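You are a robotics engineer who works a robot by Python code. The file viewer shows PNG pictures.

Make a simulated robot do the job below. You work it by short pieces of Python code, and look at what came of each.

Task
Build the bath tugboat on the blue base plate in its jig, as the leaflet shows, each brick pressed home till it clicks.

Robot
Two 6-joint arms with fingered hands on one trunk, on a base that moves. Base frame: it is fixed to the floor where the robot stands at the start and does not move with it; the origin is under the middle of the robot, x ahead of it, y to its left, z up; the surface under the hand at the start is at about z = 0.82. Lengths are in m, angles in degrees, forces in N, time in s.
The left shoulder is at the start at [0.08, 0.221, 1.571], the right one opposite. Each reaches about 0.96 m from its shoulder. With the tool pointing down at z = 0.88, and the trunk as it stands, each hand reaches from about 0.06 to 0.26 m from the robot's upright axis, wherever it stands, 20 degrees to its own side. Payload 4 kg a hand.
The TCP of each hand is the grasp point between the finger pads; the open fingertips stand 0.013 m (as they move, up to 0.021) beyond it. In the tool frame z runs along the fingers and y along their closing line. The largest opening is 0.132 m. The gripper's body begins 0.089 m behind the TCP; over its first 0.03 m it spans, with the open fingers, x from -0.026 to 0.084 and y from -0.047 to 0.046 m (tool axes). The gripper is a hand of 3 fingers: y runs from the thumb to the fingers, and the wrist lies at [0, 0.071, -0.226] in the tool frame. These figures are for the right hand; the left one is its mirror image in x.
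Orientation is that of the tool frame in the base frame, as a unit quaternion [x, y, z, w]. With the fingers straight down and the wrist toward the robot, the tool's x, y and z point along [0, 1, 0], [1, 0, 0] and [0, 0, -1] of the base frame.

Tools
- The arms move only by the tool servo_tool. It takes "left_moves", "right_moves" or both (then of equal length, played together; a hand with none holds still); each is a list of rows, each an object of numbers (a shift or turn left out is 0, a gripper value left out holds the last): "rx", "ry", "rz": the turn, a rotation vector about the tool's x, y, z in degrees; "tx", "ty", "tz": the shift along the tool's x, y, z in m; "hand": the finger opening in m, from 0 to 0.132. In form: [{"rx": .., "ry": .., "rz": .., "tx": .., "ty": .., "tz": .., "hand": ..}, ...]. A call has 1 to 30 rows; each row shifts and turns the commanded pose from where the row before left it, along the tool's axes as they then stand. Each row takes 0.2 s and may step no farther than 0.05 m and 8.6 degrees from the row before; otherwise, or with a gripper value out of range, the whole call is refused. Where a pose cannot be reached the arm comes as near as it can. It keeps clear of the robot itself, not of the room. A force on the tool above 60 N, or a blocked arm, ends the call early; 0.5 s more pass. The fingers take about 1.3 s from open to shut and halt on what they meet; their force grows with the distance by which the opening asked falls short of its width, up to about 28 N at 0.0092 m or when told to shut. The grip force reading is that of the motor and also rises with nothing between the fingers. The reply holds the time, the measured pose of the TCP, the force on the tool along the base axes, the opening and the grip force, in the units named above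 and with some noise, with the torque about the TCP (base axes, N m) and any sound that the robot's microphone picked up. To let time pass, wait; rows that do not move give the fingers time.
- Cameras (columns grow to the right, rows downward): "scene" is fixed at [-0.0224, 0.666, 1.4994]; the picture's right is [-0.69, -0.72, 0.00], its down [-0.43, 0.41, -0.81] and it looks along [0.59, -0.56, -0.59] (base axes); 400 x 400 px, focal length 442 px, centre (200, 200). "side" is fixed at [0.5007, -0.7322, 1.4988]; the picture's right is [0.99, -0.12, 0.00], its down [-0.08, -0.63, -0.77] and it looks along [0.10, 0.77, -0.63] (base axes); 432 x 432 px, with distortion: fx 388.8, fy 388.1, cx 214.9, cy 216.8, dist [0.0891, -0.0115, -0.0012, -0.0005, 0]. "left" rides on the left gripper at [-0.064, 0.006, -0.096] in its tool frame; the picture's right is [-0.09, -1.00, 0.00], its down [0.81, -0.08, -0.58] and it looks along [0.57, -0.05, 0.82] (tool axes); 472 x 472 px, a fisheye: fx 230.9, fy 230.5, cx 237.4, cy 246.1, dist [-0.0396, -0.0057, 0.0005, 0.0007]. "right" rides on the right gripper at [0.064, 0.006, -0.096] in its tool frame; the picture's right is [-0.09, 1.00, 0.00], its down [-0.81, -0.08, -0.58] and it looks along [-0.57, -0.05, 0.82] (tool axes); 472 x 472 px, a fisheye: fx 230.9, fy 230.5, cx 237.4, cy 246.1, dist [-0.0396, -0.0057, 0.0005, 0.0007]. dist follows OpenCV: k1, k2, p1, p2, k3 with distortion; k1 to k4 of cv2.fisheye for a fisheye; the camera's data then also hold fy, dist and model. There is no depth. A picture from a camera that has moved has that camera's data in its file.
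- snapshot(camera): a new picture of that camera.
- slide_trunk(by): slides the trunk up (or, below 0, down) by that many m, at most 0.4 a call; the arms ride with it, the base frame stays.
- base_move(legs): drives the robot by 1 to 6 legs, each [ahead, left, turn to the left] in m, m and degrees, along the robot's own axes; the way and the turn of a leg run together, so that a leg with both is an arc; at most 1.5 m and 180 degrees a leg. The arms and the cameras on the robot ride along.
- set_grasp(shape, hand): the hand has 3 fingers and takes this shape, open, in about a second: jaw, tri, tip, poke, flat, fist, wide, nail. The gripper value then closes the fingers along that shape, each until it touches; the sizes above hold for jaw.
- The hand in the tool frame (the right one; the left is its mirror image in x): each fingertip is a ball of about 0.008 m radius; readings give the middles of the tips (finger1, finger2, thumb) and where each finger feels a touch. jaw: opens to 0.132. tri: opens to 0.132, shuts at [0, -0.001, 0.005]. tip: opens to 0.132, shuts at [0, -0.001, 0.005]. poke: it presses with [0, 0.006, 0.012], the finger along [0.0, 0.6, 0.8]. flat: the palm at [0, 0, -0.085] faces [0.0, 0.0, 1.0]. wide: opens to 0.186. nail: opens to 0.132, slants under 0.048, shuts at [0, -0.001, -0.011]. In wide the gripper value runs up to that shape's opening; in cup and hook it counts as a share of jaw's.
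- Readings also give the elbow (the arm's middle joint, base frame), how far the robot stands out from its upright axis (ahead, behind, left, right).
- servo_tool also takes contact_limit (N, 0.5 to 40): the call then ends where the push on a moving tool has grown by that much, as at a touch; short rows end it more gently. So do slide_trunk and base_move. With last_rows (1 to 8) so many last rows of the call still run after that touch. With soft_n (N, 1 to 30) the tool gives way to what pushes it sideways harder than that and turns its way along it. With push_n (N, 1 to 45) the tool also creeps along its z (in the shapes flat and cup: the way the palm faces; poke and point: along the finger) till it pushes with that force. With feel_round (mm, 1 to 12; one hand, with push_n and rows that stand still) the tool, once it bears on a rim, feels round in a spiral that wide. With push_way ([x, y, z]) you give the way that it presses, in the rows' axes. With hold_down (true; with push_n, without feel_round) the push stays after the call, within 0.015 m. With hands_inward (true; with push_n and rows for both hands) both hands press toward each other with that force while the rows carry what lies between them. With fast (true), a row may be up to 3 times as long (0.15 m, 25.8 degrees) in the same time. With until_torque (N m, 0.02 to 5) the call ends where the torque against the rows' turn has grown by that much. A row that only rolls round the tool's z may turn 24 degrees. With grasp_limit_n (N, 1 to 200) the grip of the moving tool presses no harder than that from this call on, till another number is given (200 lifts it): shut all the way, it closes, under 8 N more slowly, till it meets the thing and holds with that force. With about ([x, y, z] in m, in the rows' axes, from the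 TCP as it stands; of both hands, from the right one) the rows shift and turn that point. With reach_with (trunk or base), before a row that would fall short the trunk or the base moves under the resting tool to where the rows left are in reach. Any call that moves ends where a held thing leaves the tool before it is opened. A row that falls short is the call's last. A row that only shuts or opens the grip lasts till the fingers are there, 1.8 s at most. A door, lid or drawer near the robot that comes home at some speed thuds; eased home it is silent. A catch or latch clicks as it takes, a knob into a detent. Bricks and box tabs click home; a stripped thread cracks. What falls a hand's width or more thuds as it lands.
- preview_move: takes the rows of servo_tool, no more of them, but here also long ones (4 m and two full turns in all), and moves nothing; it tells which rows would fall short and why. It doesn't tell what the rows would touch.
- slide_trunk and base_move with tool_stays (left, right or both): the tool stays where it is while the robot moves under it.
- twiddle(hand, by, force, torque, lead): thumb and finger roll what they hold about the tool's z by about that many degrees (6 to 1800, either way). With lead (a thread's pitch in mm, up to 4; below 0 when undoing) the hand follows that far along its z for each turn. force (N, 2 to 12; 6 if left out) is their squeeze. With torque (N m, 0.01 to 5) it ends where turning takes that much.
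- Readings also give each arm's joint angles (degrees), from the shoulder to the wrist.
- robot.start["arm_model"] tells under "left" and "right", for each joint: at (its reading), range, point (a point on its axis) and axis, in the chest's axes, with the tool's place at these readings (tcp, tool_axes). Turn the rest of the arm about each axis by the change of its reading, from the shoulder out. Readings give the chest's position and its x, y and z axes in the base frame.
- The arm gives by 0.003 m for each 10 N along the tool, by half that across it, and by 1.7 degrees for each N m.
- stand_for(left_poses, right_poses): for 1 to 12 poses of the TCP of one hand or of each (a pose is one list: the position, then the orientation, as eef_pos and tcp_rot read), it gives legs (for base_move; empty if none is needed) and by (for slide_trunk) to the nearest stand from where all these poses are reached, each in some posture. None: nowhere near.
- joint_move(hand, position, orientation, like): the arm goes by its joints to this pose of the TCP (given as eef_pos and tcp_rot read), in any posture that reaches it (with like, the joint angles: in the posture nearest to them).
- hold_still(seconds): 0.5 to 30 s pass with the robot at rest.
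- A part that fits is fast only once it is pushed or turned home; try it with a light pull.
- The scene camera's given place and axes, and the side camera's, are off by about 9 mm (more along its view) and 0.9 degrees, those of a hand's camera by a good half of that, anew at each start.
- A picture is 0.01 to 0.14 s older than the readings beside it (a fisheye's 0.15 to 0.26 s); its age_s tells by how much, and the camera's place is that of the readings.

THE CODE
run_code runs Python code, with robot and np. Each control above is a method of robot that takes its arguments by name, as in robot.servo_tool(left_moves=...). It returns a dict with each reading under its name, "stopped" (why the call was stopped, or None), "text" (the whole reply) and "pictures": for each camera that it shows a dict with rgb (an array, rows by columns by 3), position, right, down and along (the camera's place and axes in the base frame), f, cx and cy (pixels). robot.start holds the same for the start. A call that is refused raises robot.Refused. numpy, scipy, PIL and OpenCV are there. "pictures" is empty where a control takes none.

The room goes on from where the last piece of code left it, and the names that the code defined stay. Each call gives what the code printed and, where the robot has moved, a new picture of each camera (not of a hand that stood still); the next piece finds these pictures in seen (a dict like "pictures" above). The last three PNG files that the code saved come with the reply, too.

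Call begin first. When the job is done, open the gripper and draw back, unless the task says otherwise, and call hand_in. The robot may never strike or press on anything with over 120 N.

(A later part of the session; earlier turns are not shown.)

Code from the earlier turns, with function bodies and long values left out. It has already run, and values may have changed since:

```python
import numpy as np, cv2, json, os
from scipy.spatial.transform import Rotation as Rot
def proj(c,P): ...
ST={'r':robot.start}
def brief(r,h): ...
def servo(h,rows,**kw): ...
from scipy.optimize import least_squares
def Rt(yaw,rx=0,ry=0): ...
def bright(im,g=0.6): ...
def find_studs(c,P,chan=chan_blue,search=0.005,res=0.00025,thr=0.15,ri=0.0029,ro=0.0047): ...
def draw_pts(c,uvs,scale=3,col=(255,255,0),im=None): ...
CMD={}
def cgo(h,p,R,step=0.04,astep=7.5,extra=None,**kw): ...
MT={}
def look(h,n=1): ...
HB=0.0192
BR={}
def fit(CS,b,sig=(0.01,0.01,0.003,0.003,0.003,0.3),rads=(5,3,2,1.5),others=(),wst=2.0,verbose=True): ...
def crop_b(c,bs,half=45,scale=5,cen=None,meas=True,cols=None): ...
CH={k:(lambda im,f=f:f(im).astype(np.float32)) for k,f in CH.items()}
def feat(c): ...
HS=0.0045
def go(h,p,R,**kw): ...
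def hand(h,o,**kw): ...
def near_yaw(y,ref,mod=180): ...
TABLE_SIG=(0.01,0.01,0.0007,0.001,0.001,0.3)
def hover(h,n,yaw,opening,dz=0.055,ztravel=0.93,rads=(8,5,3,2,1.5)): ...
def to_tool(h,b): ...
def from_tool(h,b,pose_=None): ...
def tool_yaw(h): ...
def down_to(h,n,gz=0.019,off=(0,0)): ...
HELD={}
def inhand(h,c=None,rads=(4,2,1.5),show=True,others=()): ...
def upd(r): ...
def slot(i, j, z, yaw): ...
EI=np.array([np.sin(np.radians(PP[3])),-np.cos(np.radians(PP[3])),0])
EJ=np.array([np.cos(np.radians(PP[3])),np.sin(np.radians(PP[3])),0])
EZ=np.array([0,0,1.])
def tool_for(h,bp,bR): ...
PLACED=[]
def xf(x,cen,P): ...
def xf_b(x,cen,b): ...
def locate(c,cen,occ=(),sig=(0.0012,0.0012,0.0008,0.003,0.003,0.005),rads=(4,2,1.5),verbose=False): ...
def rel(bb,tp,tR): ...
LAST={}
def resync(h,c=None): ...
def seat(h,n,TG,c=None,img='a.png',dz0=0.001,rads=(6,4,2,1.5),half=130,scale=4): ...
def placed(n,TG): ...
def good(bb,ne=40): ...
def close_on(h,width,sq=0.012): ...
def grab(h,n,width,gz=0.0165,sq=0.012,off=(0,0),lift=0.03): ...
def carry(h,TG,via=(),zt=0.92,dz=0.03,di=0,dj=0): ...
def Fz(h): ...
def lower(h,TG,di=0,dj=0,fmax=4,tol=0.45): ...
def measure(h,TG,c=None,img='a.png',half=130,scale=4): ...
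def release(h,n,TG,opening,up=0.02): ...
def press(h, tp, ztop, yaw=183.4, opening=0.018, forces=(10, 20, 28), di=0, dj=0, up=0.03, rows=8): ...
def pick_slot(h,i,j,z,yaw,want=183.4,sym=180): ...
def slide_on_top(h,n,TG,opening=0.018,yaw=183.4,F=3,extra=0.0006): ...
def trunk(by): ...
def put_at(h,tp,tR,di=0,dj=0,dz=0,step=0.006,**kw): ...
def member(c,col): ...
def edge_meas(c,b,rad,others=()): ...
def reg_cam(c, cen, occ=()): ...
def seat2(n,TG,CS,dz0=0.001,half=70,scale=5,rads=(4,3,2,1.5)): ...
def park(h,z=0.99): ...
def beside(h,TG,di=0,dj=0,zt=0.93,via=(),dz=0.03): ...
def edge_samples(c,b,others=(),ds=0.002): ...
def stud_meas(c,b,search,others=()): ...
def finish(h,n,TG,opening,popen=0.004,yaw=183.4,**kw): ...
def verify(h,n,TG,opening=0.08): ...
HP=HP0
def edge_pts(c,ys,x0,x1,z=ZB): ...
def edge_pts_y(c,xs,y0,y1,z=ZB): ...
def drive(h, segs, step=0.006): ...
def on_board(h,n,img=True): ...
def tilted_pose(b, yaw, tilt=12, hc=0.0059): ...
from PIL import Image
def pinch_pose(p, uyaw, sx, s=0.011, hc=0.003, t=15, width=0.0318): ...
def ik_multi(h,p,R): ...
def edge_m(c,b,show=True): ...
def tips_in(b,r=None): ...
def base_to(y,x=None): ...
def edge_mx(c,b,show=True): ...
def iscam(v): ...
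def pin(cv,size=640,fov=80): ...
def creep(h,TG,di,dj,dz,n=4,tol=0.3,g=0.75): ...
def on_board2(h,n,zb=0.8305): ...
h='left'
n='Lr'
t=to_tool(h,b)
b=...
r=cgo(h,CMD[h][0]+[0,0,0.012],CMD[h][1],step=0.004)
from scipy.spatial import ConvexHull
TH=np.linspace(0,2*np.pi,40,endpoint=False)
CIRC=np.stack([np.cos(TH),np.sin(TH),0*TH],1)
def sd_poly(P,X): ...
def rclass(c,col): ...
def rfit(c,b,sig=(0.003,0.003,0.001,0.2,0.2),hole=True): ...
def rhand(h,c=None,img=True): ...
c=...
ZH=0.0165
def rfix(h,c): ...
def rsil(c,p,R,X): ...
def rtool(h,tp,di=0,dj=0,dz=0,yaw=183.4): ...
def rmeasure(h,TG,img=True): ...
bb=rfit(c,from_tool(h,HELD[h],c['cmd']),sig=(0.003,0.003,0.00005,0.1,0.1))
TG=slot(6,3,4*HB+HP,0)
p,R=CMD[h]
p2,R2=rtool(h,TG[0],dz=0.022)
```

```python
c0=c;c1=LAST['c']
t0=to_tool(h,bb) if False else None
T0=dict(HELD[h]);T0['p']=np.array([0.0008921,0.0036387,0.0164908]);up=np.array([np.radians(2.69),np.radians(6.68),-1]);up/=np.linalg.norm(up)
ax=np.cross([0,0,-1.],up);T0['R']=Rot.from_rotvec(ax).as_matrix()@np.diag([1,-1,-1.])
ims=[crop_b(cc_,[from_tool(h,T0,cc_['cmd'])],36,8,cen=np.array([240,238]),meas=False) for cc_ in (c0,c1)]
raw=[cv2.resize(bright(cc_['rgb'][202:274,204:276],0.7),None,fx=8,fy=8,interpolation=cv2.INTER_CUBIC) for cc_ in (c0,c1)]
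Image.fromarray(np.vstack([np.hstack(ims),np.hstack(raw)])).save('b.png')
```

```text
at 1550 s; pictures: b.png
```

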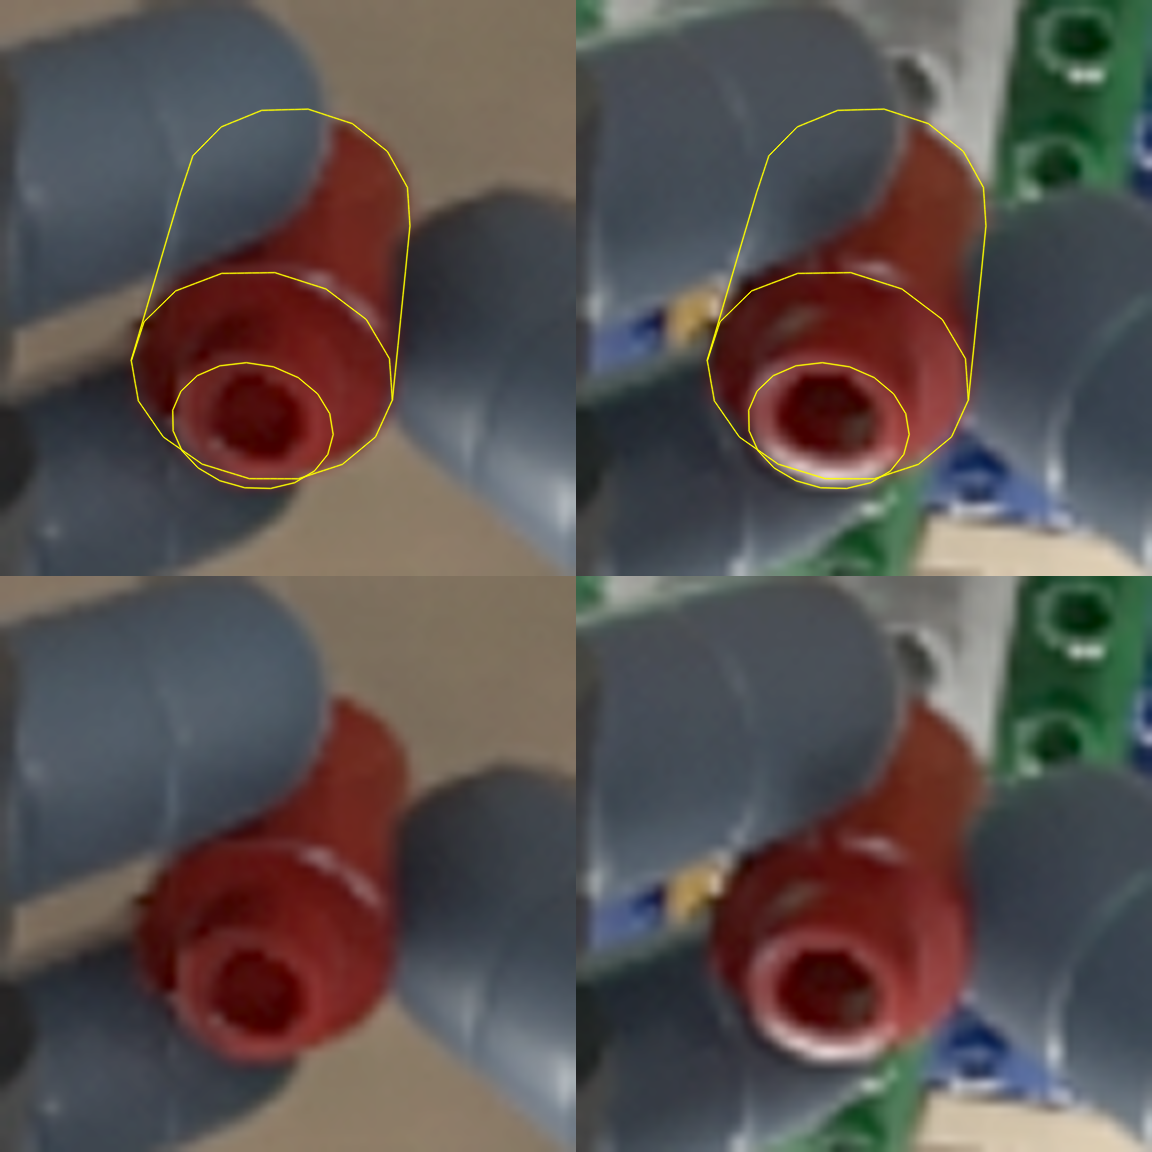

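```python
HELD[h]=T0
def rmeasure(h,TG,img=True):
    c=look(h);bb=from_tool(h,HELD[h],c['cmd']);t=HELD[h]
    x,info=locate(c,TG[0],[bb],sig=(0.002,0.002,0.003,0.005,0.005,0.005),rads=(6,4,2,1.5))
    top=bb['p']+bb['R']@[0,0,HB+HS];f=find_studs(c,top[None],CH[bb['col']],search=0.003,thr=0.03)
    sh=np.round(c['cmd'][1].T@(f[0][3]-top)*1000,1)[:2] if f else None
    tp=xf(x,TG[0],TG[0]);d=np.array([(bb['p']-tp)@e for e in (EI,EJ,EZ)])*1000;a=np.degrees([bb['R'][:,2]@EI,bb['R'][:,2]@EJ])
    print('off',np.round(d,2),'lean',np.round(a,1),'F',np.round(ST['r'].get(h+'_mean force',ST['r'][h+'_force']),1),'| top shift',sh,'g',ST['r'][h+'_grip_force'],'| ref',np.round(x[:3]*1000,1),info['ns'],info['ne'],'%.2f'%info['res'])
    LAST.update(c=c,bb=bb,x=x,tp=tp,d=d,a=a)
    if img:
        half=60;cen=proj(c,bb['p'])[0];u0,v0=np.clip(np.round(cen).astype(int)-half,0,472-2*half)
        im=crop_b(c,[bb],half,8,cen=cen,meas=False);draw_pts(None,info['SU']-[u0,v0],8,(0,255,0),im);Image.fromarray(im).save('a.png')
    return tp
def rput(h,tp,di=0,dj=0,dz=0,yaw=183.4,step=0.004):
    p,R=rtool(h,tp,di,dj,dz,yaw);p0=CMD[h][0]
    if p0[2]-p[2]>0.002: go(h,[p[0],p[1],p0[2]],R,step=step)
    go(h,p,R,step=step);servo(h,[{},{},{}])
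tp=rmeasure(h,TG)
rput(h,tp,di=0.0004,dz=0.012);tp=rmeasure(h,TG)
for k in range(4):
    rput(h,tp,di=0.0004,dz=0.007);tp=rmeasure(h,TG)
    if abs(LAST['d'][0]-0.4)<0.35 and abs(LAST['d'][1])<0.35: break
for k in range(7):
    d=LAST['d']
    go(h,CMD[h][0]-[0,0,0.0008]-0.4e-3*((d[0]-0.4)*EI+d[1]*EJ),CMD[h][1]);servo(h,[{},{},{},{}]);tp=rmeasure(h,TG)
    if Fz(h)>0.9: break
```

```text
off [-0.14 -0.64 21.51] lean [-0.   0.1] F [ 0.   0.  -0.2] | top shift [-0.9 -0.2] g 10.6 | ref [ 0.6 -0.1  0.5] 18 273 0.13
off [ 1.38 -0.42 12.42] lean [ 0. -0.] F [-0.3 -0.1  0. ] | top shift [-0.8 -0.2] g 9.9 | ref [1.  0.9 0.1] 19 255 0.14
off [-0.61  0.12  5.94] lean [ 0. -0.] F [ 0.  -0.7  0.1] | top shift [-0.8 -0.2] g 10.4 | ref [ 1.  -0.1  1.1] 19 253 0.11
off [-0.1  -0.32  7.36] lean [ 0. -0.] F [-0.3 -0.1 -0.4] | top shift [-0.8 -0.2] g 10.0 | ref [ 1.3 -0.6  0.8] 19 260 0.12
off [0.37 0.62 6.91] lean [ 0. -0.] F [0.1 0.1 0.2] | top shift [-0.8 -0.2] g 10.1 | ref [ 0.7 -0.7  0.9] 19 259 0.12
off [0.82 0.12 7.37] lean [ 0. -0.] F [-0.1 -0.4 -0.3] | top shift [-0.8 -0.2] g 10.2 | ref [ 0.5 -0.2  0.5] 19 250 0.13
off [ 1.05 -0.14  6.34] lean [ 0. -0.] F [ 0.3  0.2 -0.1] | top shift [-0.8 -0.2] g 10.4 | ref [0.7 0.2 0.7] 19 249 0.13
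off [ 0.19 -0.15  5.33] lean [ 0. -0.] F [-0.2 -0.2  0. ] | top shift [-0.9 -0.1] g 10.2 | ref [ 0.8 -0.4  0.9] 19 260 0.12
off [-0.11  0.1   4.93] lean [ 0. -0.] F [ 0.  -0.2  0.1] | top shift [-0.9 -0.2] g 10.6 | ref [ 0.7 -0.8  0.5] 19 254 0.12
off [ 0.13 -0.02  3.89] lean [ 0. -0.] F [-0.3 -0.2 -0.2] | top shift [-0.8 -0.2] g 10.0 | ref [ 0.7 -0.8  0.8] 19 258 0.12
off [ 0.58 -0.5   3.37] lean [ 0. -0.] F [-0.1  0.1 -0.2] | top shift [-0.8 -0.2] g 10.5 | ref [ 1.2 -0.4  0.5] 19 256 0.13
off [ 0.78 -0.1   2.7 ] lean [ 0. -0.] F [-1.4 -0.3  0.5] | top shift [-0.6 -0.2] g 10.1 | ref [ 1.  -0.1  0.4] 19 257 0.10
off [0.83 0.07 2.05] lean [ 0. -0.] F [-1.8 -1.   3. ] | top shift [-0.6 -0.1] g 10.6 | ref [0.8 0.  0.2] 20 252 0.13
at 1574 s; pictures: scene, left, side, a.png
```

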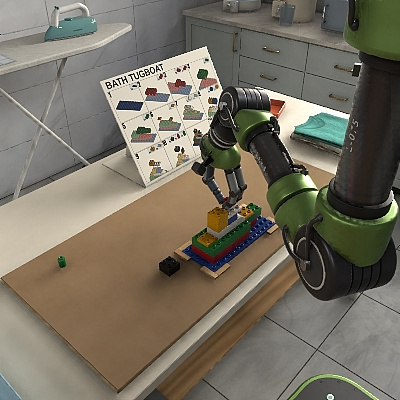

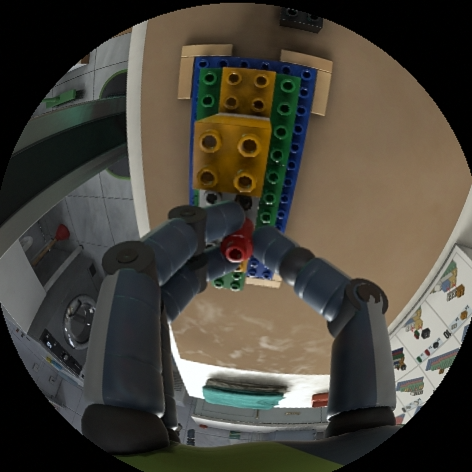

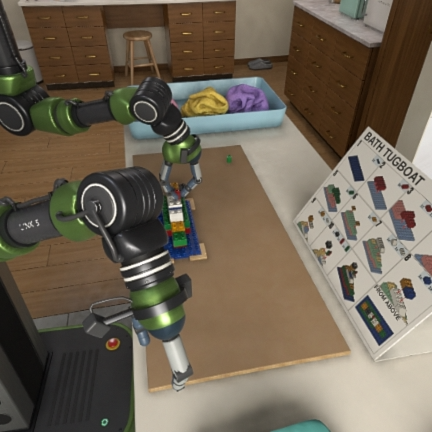

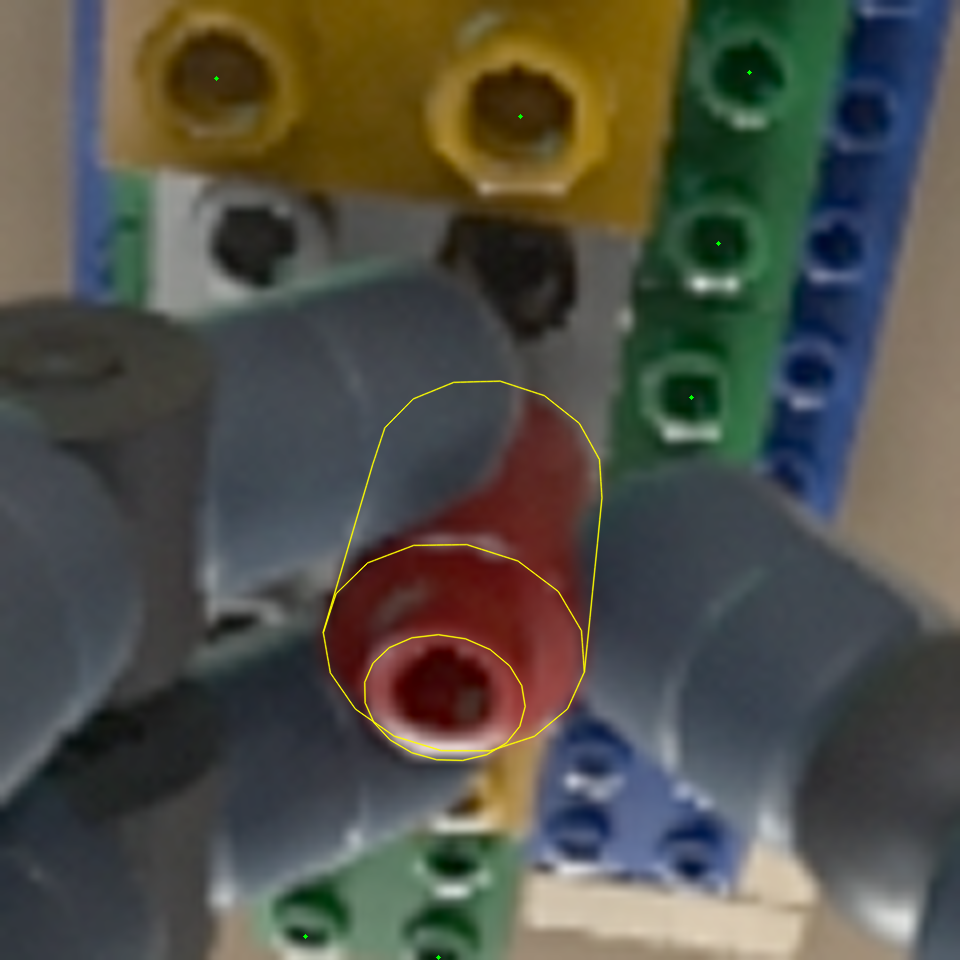

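```python
print(ST['r'].get(h+'_touch'),ST['r'][h+'_fingertips'])
go(h,CMD[h][0]+[0,0,0.0005],CMD[h][1])
r=servo(h,[{'hand':0.024},{},{}]);print(r['stopped'],r[h+'_mean force'],r.get(h+'_touch'),r.get('heard'))
p,R=CMD[h];go(h,p+[0,0,0.012],R,step=0.004);hand(h,0.05)
def rseat(h,n,TG,dz0=0.0035,c=None,zsig=0.0003,img='a.png'):
    c=c or look(h,2)
    b=dict(BR[n]);b['p']=TG[0]+[0,0,dz0];b['R']=np.eye(3);b.pop('M',None)
    x,info=locate(c,TG[0],[b],sig=(0.002,0.002,0.002,0.004,0.004,0.006),rads=(6,4,2,1.5))
    tp=xf(x,TG[0],TG[0]);b['p']=tp+[0,0,dz0]
    bb=fit([c],b,(0.002,0.002,zsig,0.1,0.1,0.001),rads=(5,3,2,1.5),verbose=False,others=[xf_b(x,TG[0],o) for o in PLACED if o['n']!=n])
    d=np.array([(bb['p']-tp)@e for e in (EI,EJ,EZ)])*1000;a=np.degrees([bb['R'][:,2]@EI,bb['R'][:,2]@EJ])
    print(n,'off',np.round(d,2),'lean',np.round(a,1),'res %.2f'%bb['res'],bb['nm'],'| ref',np.round(x[:3]*1000,1),info['ns'],info['ne'],'%.2f'%info['res'])
    LAST.update(c=c,bb=bb,x=x,tp=tp,d=d,a=a)
    if img:
        half=60;cen=proj(c,bb['p'])[0];u0,v0=np.clip(np.round(cen).astype(int)-half,0,472-2*half)
        im=crop_b(c,[bb],half,8,cen=cen);draw_pts(None,info['SU']-[u0,v0],8,(0,255,0),im);Image.fromarray(im).save(img)
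    return tp
tp=rseat(h,n,TG)
```

```text
[[-0.0073, 0.0072, 0.0054], [0.007, 0.0073, 0.0069], [0.0012, -0.0028, 0.003]] [[-0.0114, 0.0098, 0.0054], [0.0114, 0.0086, 0.0039], [0.0003, -0.0099, 0.0024]]
None [-0.45, -0.18, 0.41] None None
Lr off [0.39 0.18 3.4 ] lean [-3.3  1.1] res 0.17 (36, 1) | ref [ 0.9 -0.2  1.3] 26 306 0.15
at 1579 s; pictures: scene, left, side, a.png
```

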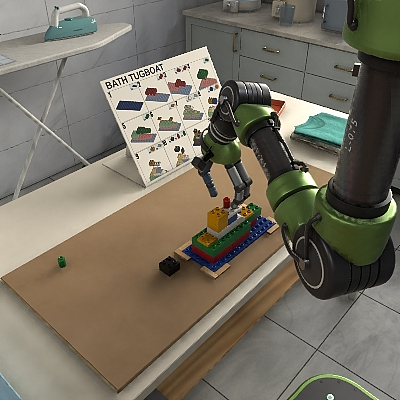

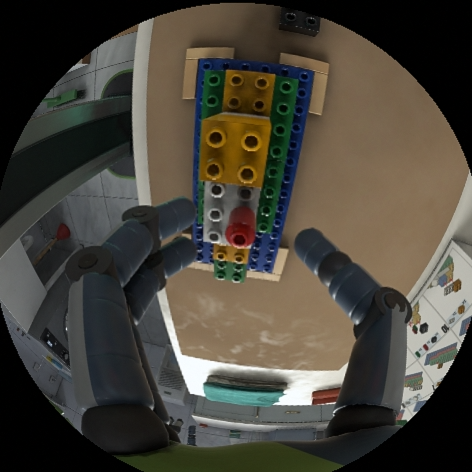

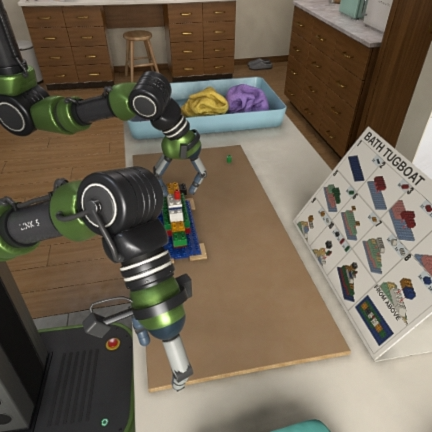

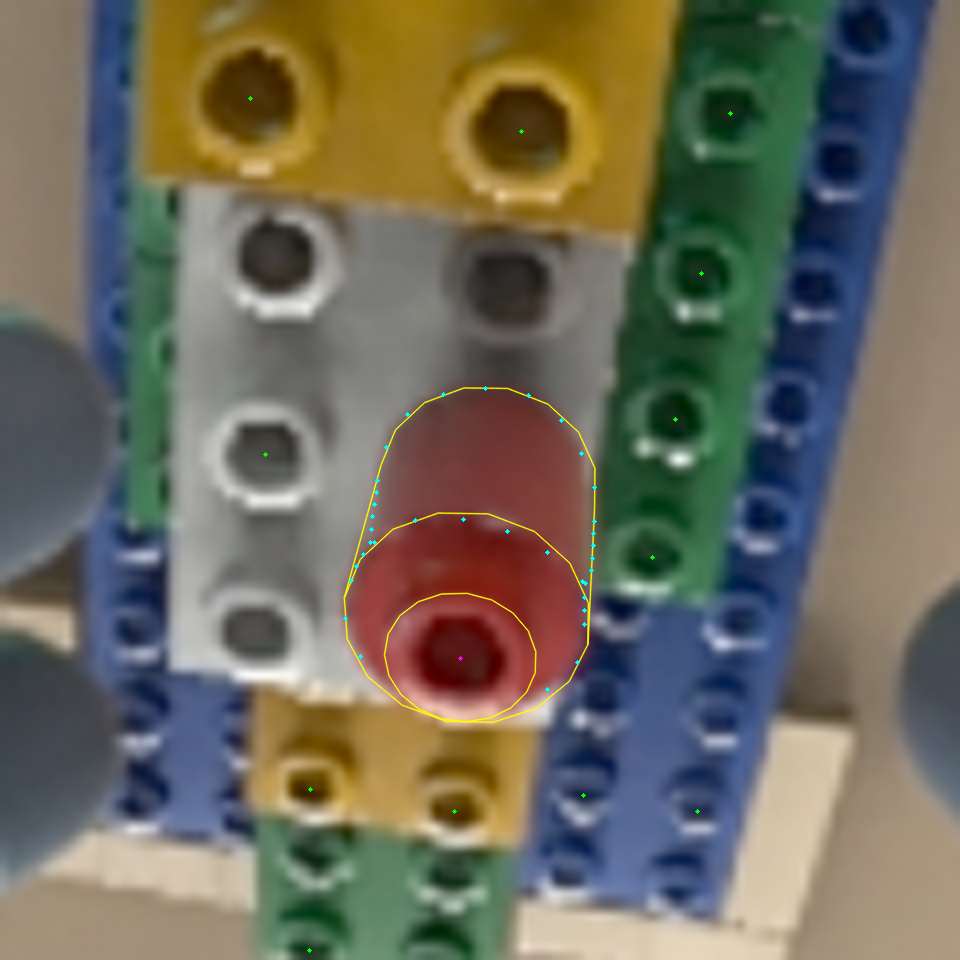

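```python
import inspect
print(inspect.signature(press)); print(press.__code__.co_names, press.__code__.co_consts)
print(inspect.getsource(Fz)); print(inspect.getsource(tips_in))
tp=rseat(h,n,TG,dz0=0.0034)
Image.fromarray(LAST['c']['rgb']).resize((944,944),Image.LANCZOS).save('b.png')
```

```text
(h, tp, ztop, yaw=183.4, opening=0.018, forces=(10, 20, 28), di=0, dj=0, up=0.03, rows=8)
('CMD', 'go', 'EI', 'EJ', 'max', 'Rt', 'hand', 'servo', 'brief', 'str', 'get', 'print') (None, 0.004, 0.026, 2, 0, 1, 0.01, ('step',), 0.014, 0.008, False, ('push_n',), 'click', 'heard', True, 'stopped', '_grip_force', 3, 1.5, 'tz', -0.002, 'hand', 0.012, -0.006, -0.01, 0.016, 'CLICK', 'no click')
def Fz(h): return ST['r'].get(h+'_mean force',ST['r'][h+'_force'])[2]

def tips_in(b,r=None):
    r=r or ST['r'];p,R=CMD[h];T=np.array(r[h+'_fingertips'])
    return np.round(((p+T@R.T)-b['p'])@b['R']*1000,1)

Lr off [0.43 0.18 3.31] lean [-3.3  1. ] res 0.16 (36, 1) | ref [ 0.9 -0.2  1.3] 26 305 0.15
at 1580 s; pictures: scene, side, a.png, b.png
```

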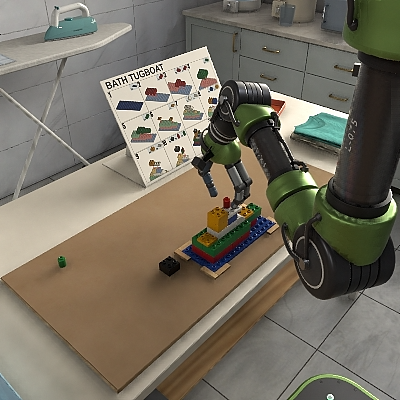

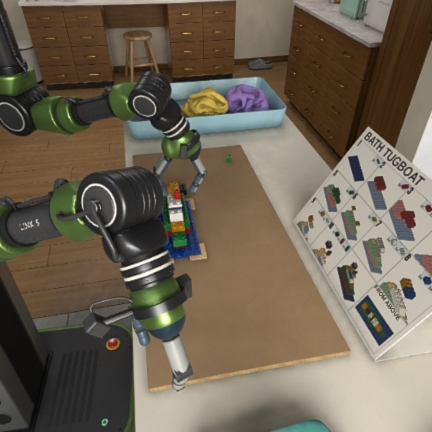

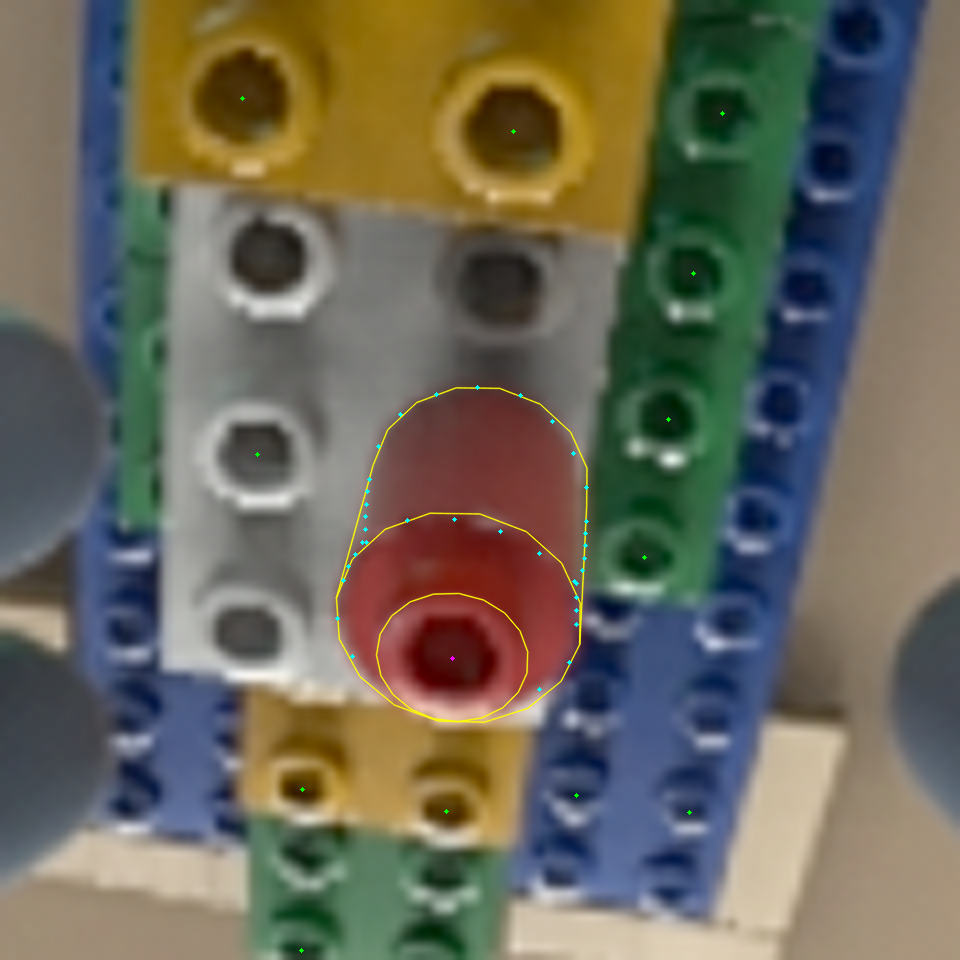

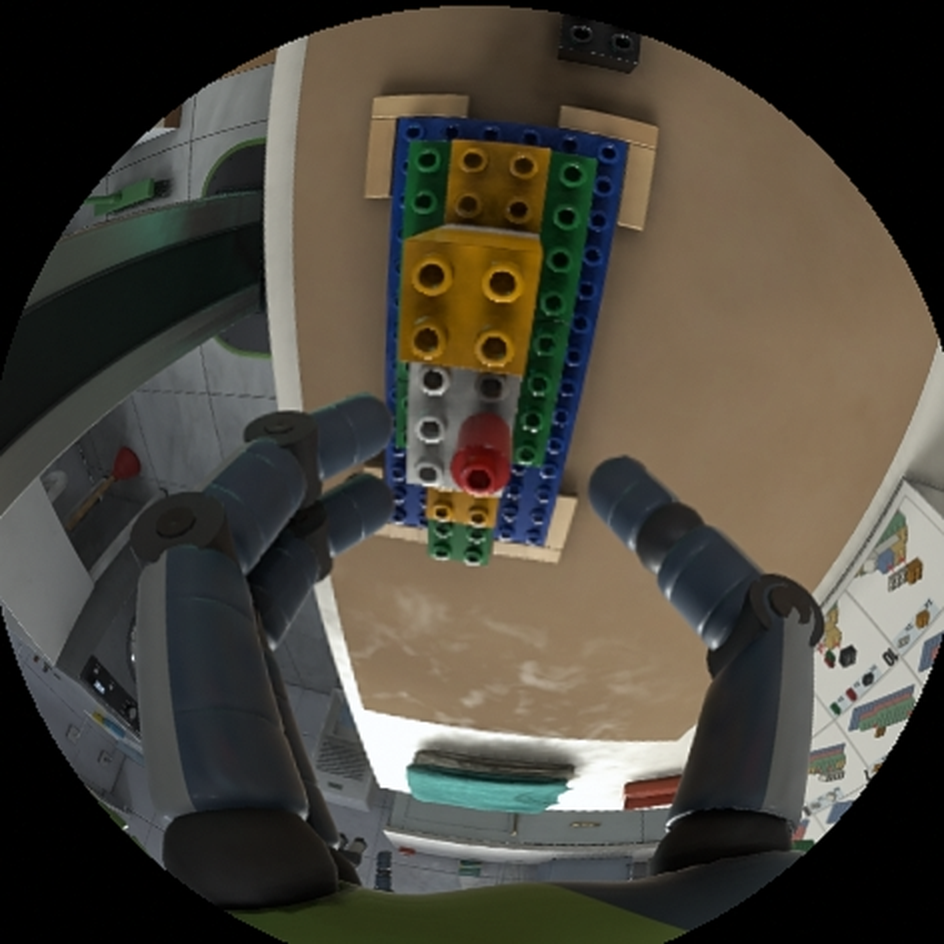

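```python
p,R=CMD[h]
go(h,[p[0],p[1],0.980],R,step=0.01)
bb=LAST['bb'];top=bb['p']+bb['R']@[0,0,HB+HS];print('top',top,'tp',tp,(top-tp)@EI,(top-tp)@EJ)
go(h,[tp[0]-0.0105*EJ[0],tp[1]-0.0105*EJ[1],0.980],Rt(183.4))
hand(h,0.004);servo(h,[{},{},{}]);brief(ST['r'],h)
print(np.round(np.array(ST['r'][h+'_fingertips'])*1000,1))
go(h,[tp[0]-0.0105*EJ[0],tp[1]-0.0105*EJ[1],0.968],Rt(183.4),step=0.004);servo(h,[{},{},{}])
tp=rseat(h,n,TG,dz0=0.0034)
bt=dict(p=tp,R=np.c_[EI,EJ,EZ]);print(tips_in(bt))
Image.fromarray(LAST['c']['rgb']).resize((944,944),Image.LANCZOS).save('b.png')
```

```text
top [0.507  0.0685 0.9495] tp [0.5064 0.0676 0.9225] -0.0009177908936983625 0.0006112619050384502
t=1585.0 left p=[0.4962 0.0681 0.9793] yaw=-177.1 z=[-0.0028 -0.0001 -1.    ] F=[-0.3, -0.7, -0.7] T=[0.02, 0.03, -0.02] open=0.0036 g=0.0 stop=None
[[-11.9  10.1   6. ]
 [ 12.3   9.7   4.8]
 [  0.1 -11.2   4.1]]
Lr off [-0.02  0.35  3.36] lean [-0.9  1.3] res 0.18 (27, 0) | ref [ 0.2 -0.3  0.8] 19 271 0.13
[[-12.  -19.9  40. ]
 [ 12.2 -19.5  41.2]
 [  0.    1.4  41.9]]
at 1588 s; pictures: scene, left, side, a.png, b.png
```

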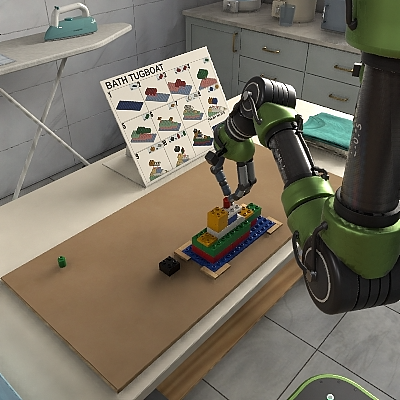

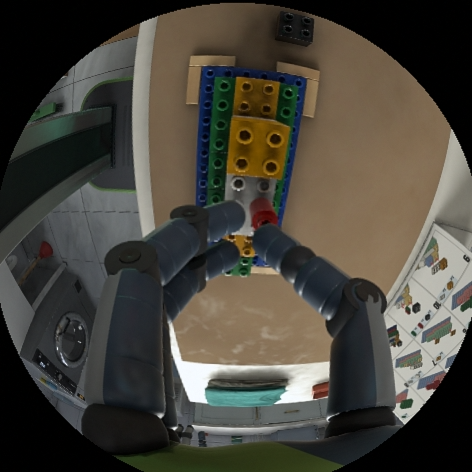

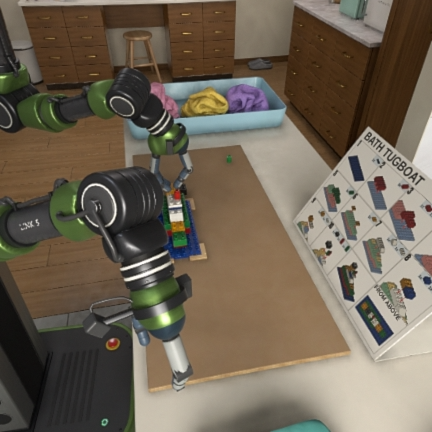

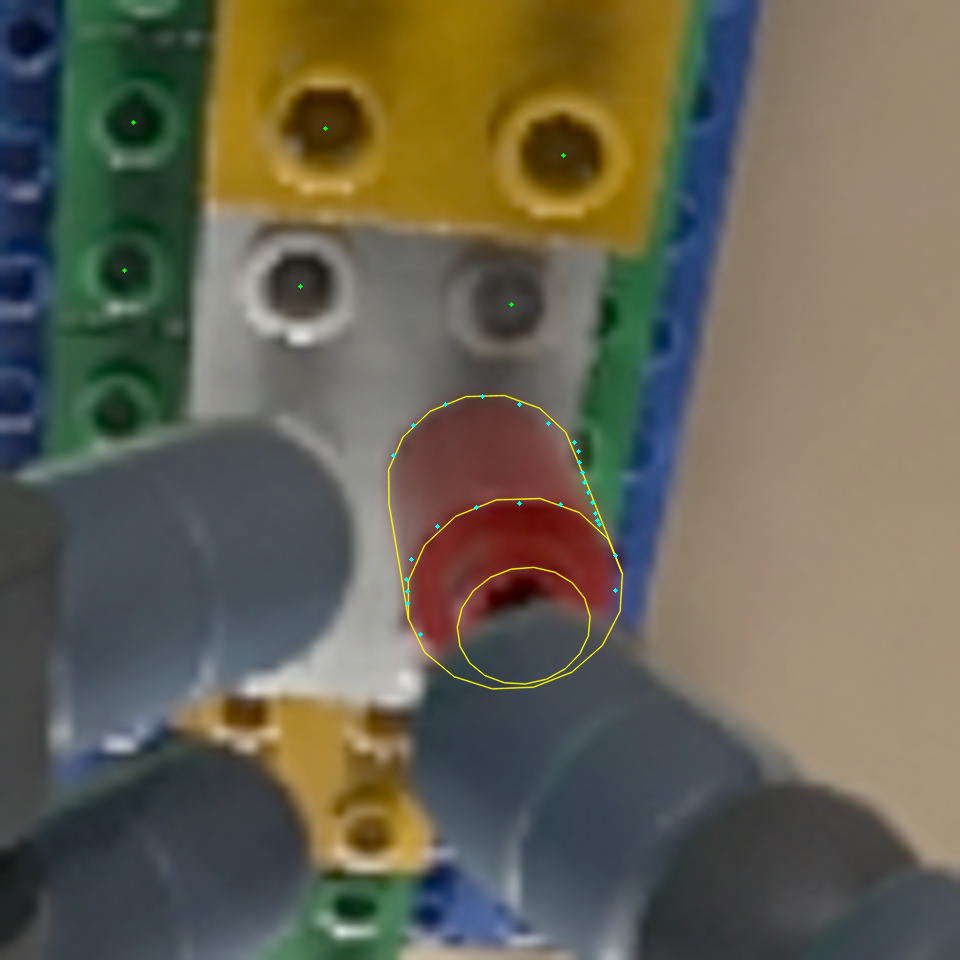

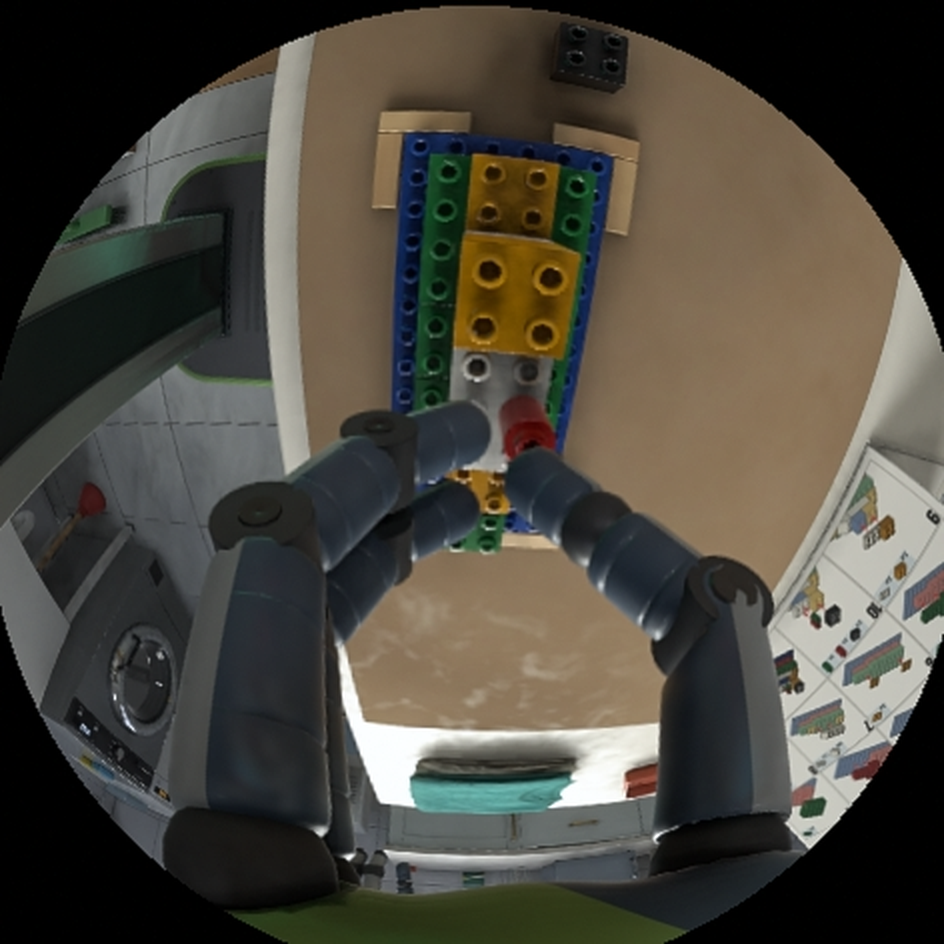

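```python
p=tp-0.0108*EJ-0.0003*EI
go(h,[p[0],p[1],0.9635],Rt(183.4),step=0.003);servo(h,[{},{},{}]);brief(ST['r'],h)
r=servo(h,[{}]*5,push_n=3);brief(r,h);print(r.get('heard'),r.get(h+'_mean force'),np.round(np.array(r[h+'_fingertips'])*1000,1))
print(r['text'][-600:])
resync(h);tp=rseat(h,n,TG,dz0=0.003)
print(tips_in(dict(p=tp,R=np.c_[EI,EJ,EZ])))
```

```text
t=1589.6 left p=[0.4972 0.0684 0.962 ] yaw=-177.1 z=[-0.0028 -0.0001 -1.    ] F=[-0.4, -0.3, 0.0] T=[0.0, 0.0, 0.0] open=0.0036 g=0.1 stop=None
t=1590.7 left p=[0.4954 0.0679 0.9626] yaw=-177.1 z=[ 0.0001 -0.0028 -1.    ] F=[0.9, -1.3, 3.0] T=[-0.02, -0.02, -0.03] open=0.0034 g=0.1 stop=None
None [-0.01, -0.17, 2.22] [[-11.9  10.1   6. ]
 [ 12.3   9.7   4.8]
 [  0.3 -10.    3.8]]
0.01, -0.04, -0.01]
right_opening: 0.0662
right_grip_force: 0.1
right_shape: jaw
right_fingertips: [[0.0116, 0.0414, 0.0051], [-0.0119, 0.0409, 0.0051], [-0.0003, -0.042, 0.0048]]
right_joint angles: [25.6, -9.1, 0.0, 126.0, -24.4, -84.5, -145.3]
right_elbow: [0.15, -0.2117, 1.1023]
left joints allow a turn about the tool's z of: [20.0, -60.0]
trunk travel left (down, up): [-0.735, 0.105]
robot x, y, heading: [0.0878, -0.0007, 0.2]
stands out: [0.464, 0.29, 0.319, 0.488]
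chest position: [0.0918, -0.0021, 1.4828]
chest axes: [[1.0, 0.0017, -0.001], [-0.0017, 1.0, 0.0005], [0.001, -0.0005, 1.0]]
Lr off [0.26 0.06 2.96] lean [-0.7 -0.2] res 0.12 (31, 0) | ref [1.5 0.8 0.6] 19 255 0.12
[[-12.3 -21.1  34.3]
 [ 11.9 -20.9  35.6]
 [ -0.2  -0.6  36.5]]
at 1592 s; pictures: scene, left, side, a.png
```

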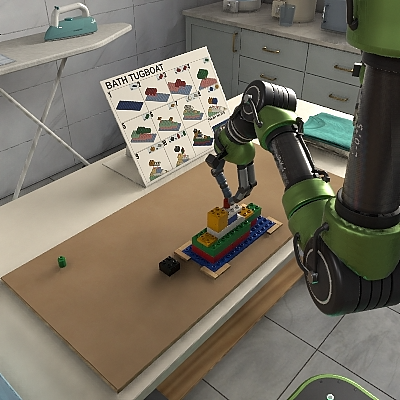

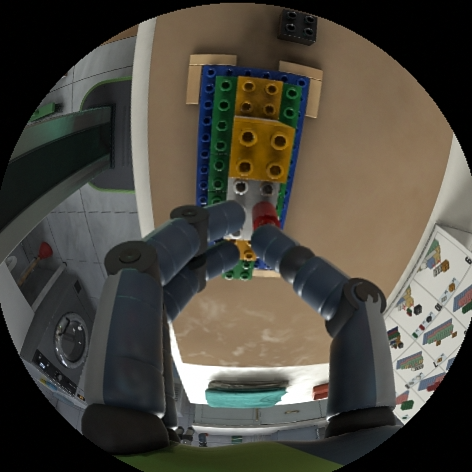

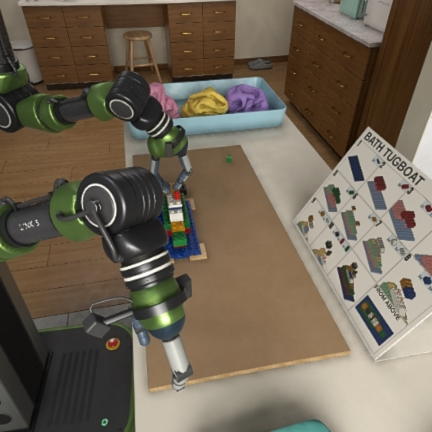

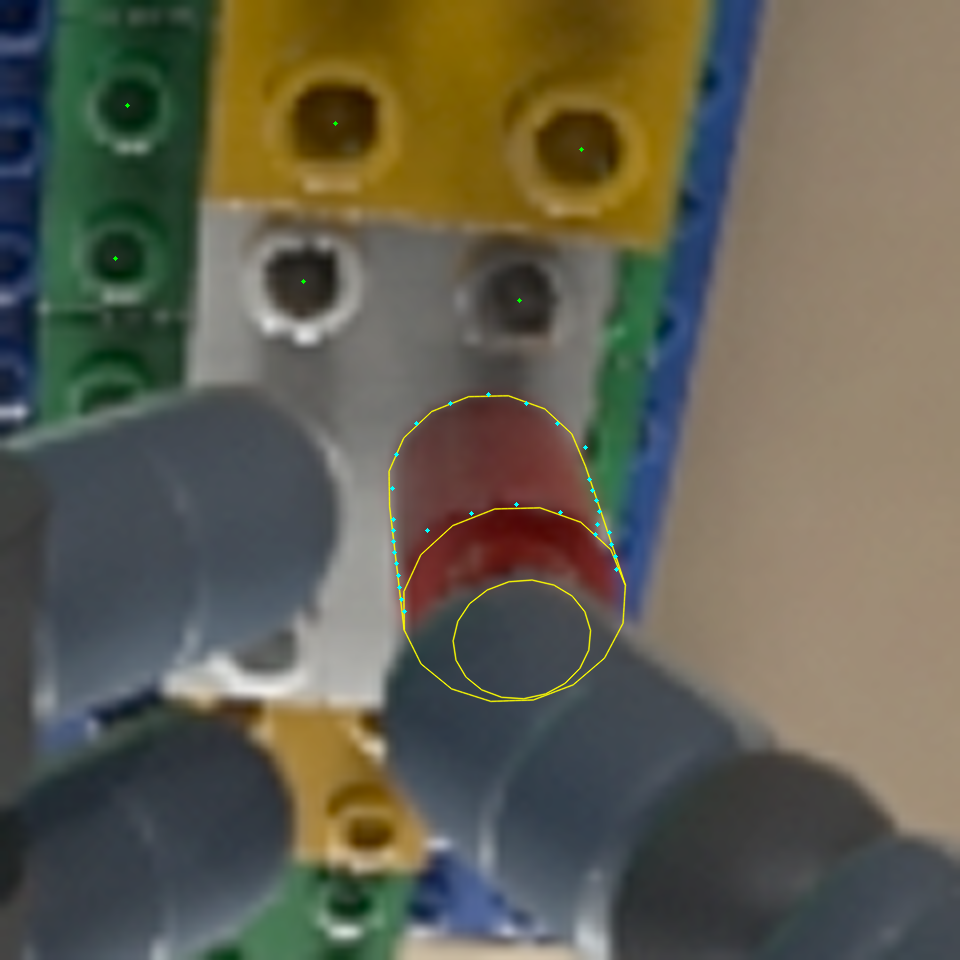

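```python
r=servo(h,[{'ty':-0.0005},{'ty':-0.0005}]+[{}]*5,push_n=6);brief(r,h);print(r.get('heard'),r.get(h+'_mean force'),np.round(np.array(r[h+'_fingertips'])*1000,1))
resync(h);tp=rseat(h,n,TG,dz0=0.0 if 'click' in str(r.get('heard')) else 0.0025)
print(tips_in(dict(p=tp,R=np.c_[EI,EJ,EZ])))
```

```text
t=1593.8 left p=[0.4968 0.0679 0.9611] yaw=-177.1 z=[ 0.0001 -0.0028 -1.    ] F=[0.0, -0.6, 5.2] T=[0.01, -0.08, 0.02] open=0.0032 g=0.1 stop=None
None [0.26, -0.15, 4.35] [[-11.9  10.1   6. ]
 [ 12.3   9.7   4.8]
 [  0.  -10.5   3.9]]
Lr off [-0.62  0.14  2.47] lean [0.3 2.8] res 0.17 (26, 0) | ref [1.1 0.4 1.2] 19 258 0.13
[[-12.  -19.3  31.9]
 [ 12.2 -19.1  33.2]
 [  0.1   1.2  34.1]]
at 1595 s; pictures: scene, side, a.png
```

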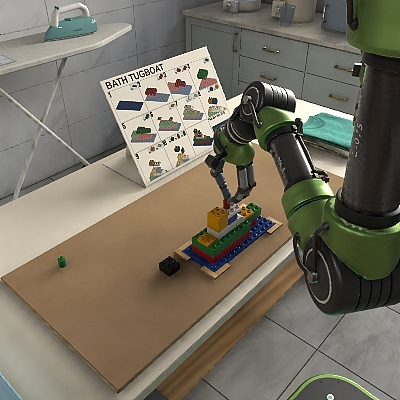

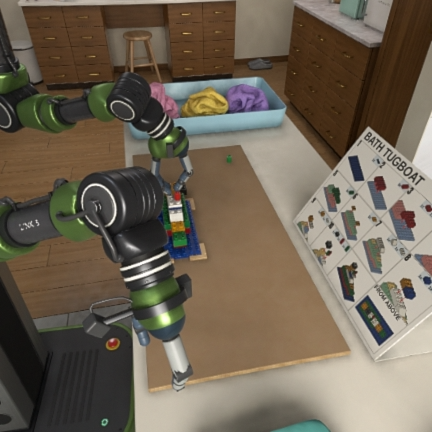

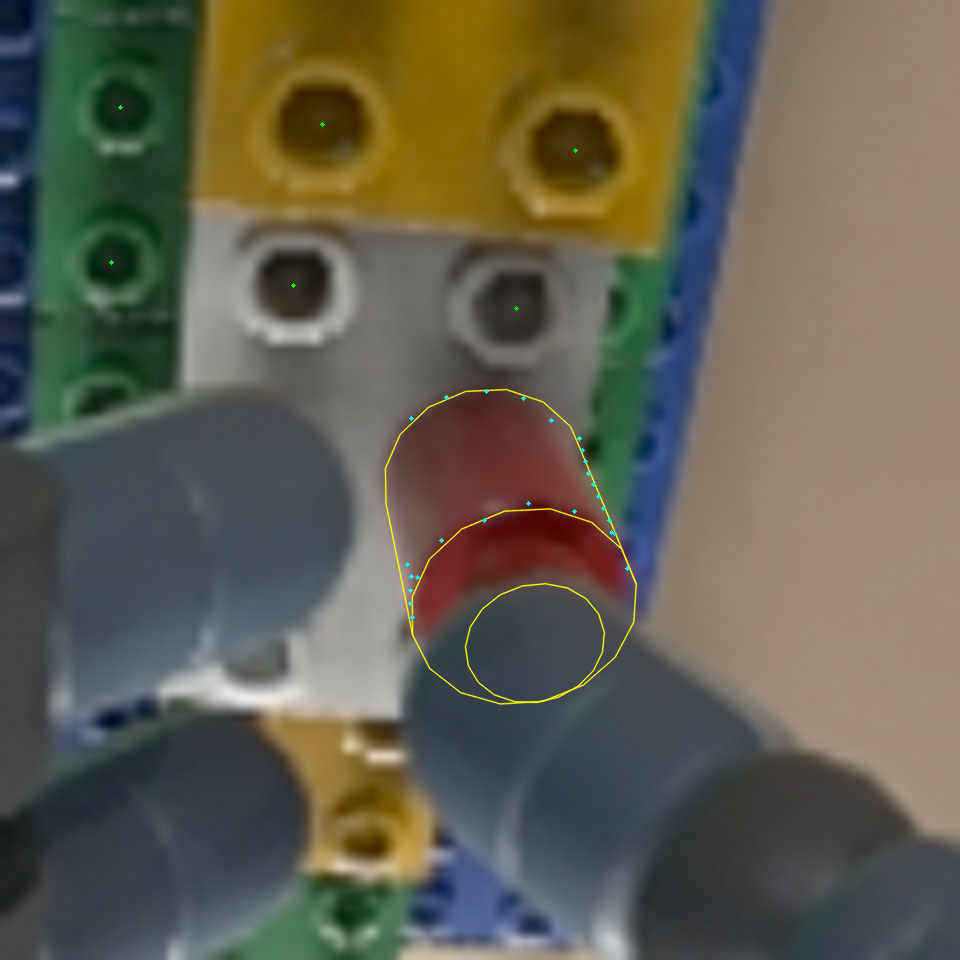

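```python
r=servo(h,[{'ty':0.0004}]+[{}]*6,push_n=9);brief(r,h);print(r.get('heard'),r.get(h+'_mean force'),np.round(np.array(r[h+'_fingertips'])*1000,1))
resync(h);tp=rseat(h,n,TG,dz0=0.0 if 'click' in str(r.get('heard')) else 0.0015)
print(tips_in(dict(p=tp,R=np.c_[EI,EJ,EZ])))
```

```text
[heard] click
t=1597.1 left p=[0.4959 0.0677 0.9593] yaw=-177.0 z=[ 0.0044 -0.0041 -1.    ] F=[-0.6, -2.2, 9.8] T=[-0.02, -0.1, -0.01] open=0.0027 g=0.0 stop=None
click [-0.21, -1.59, 8.3] [[-11.9  10.1   6. ]
 [ 12.3   9.7   4.8]
 [  0.1 -10.1   4.4]]
Lr off [1.77 0.85 0.02] lean [-3.4 -1.8] res 0.13 (24, 0) | ref [0.6 0.7 0.9] 19 257 0.12
[[-11.8 -20.4  31.4]
 [ 12.4 -20.2  32.7]
 [ -0.2   0.5  33.7]]
at 1599 s; pictures: scene, side, a.png
```

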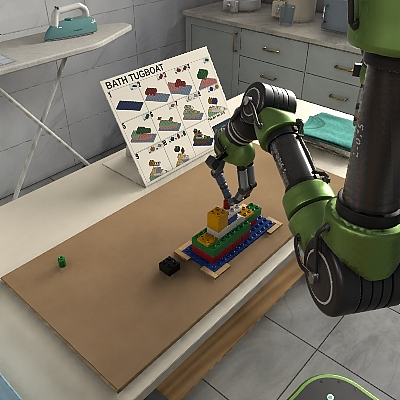

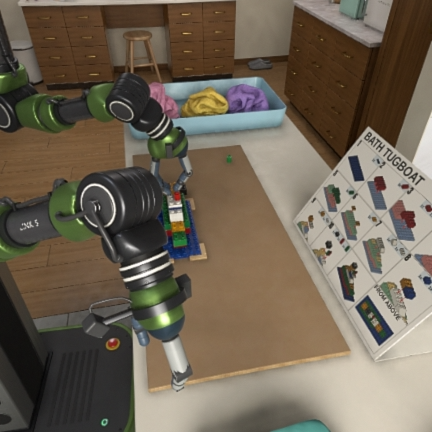

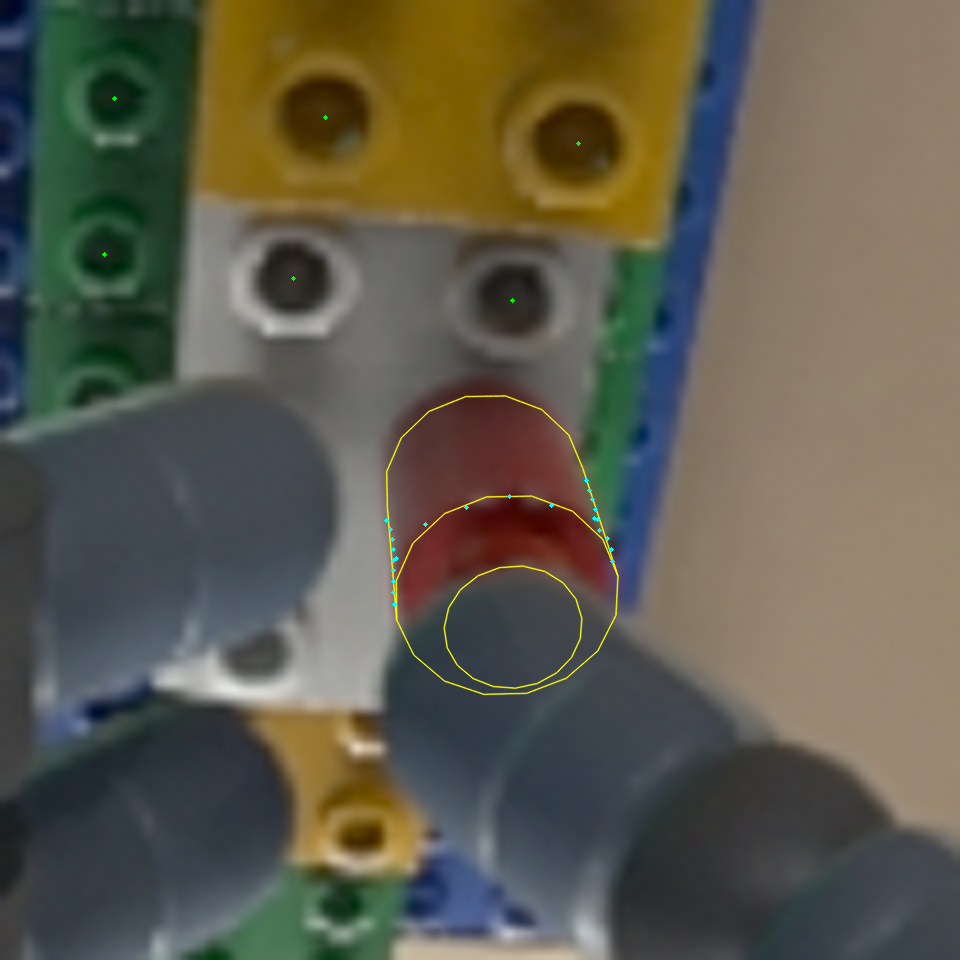

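```python
servo(h,[{'tz':-0.002},{'tz':-0.003},{'tz':-0.005},{'tz':-0.008}]);resync(h)
hand(h,0.06)
go(h,[tp[0],tp[1],CMD[h][0][2]],Rt(183.4));go(h,[tp[0],tp[1],0.960],Rt(183.4),step=0.006);servo(h,[{},{}])
tp=rseat(h,n,TG,dz0=0.0,zsig=0.001)
Image.fromarray(LAST['c']['rgb']).resize((944,944),Image.LANCZOS).save('b.png')
```

```text
Lr off [-0.23  0.01 -0.07] lean [ 0.5 -0.1] res 0.08 (29, 1) | ref [0.5 0.4 0.3] 25 358 0.12
at 1605 s; pictures: scene, left, side, a.png, b.png
```

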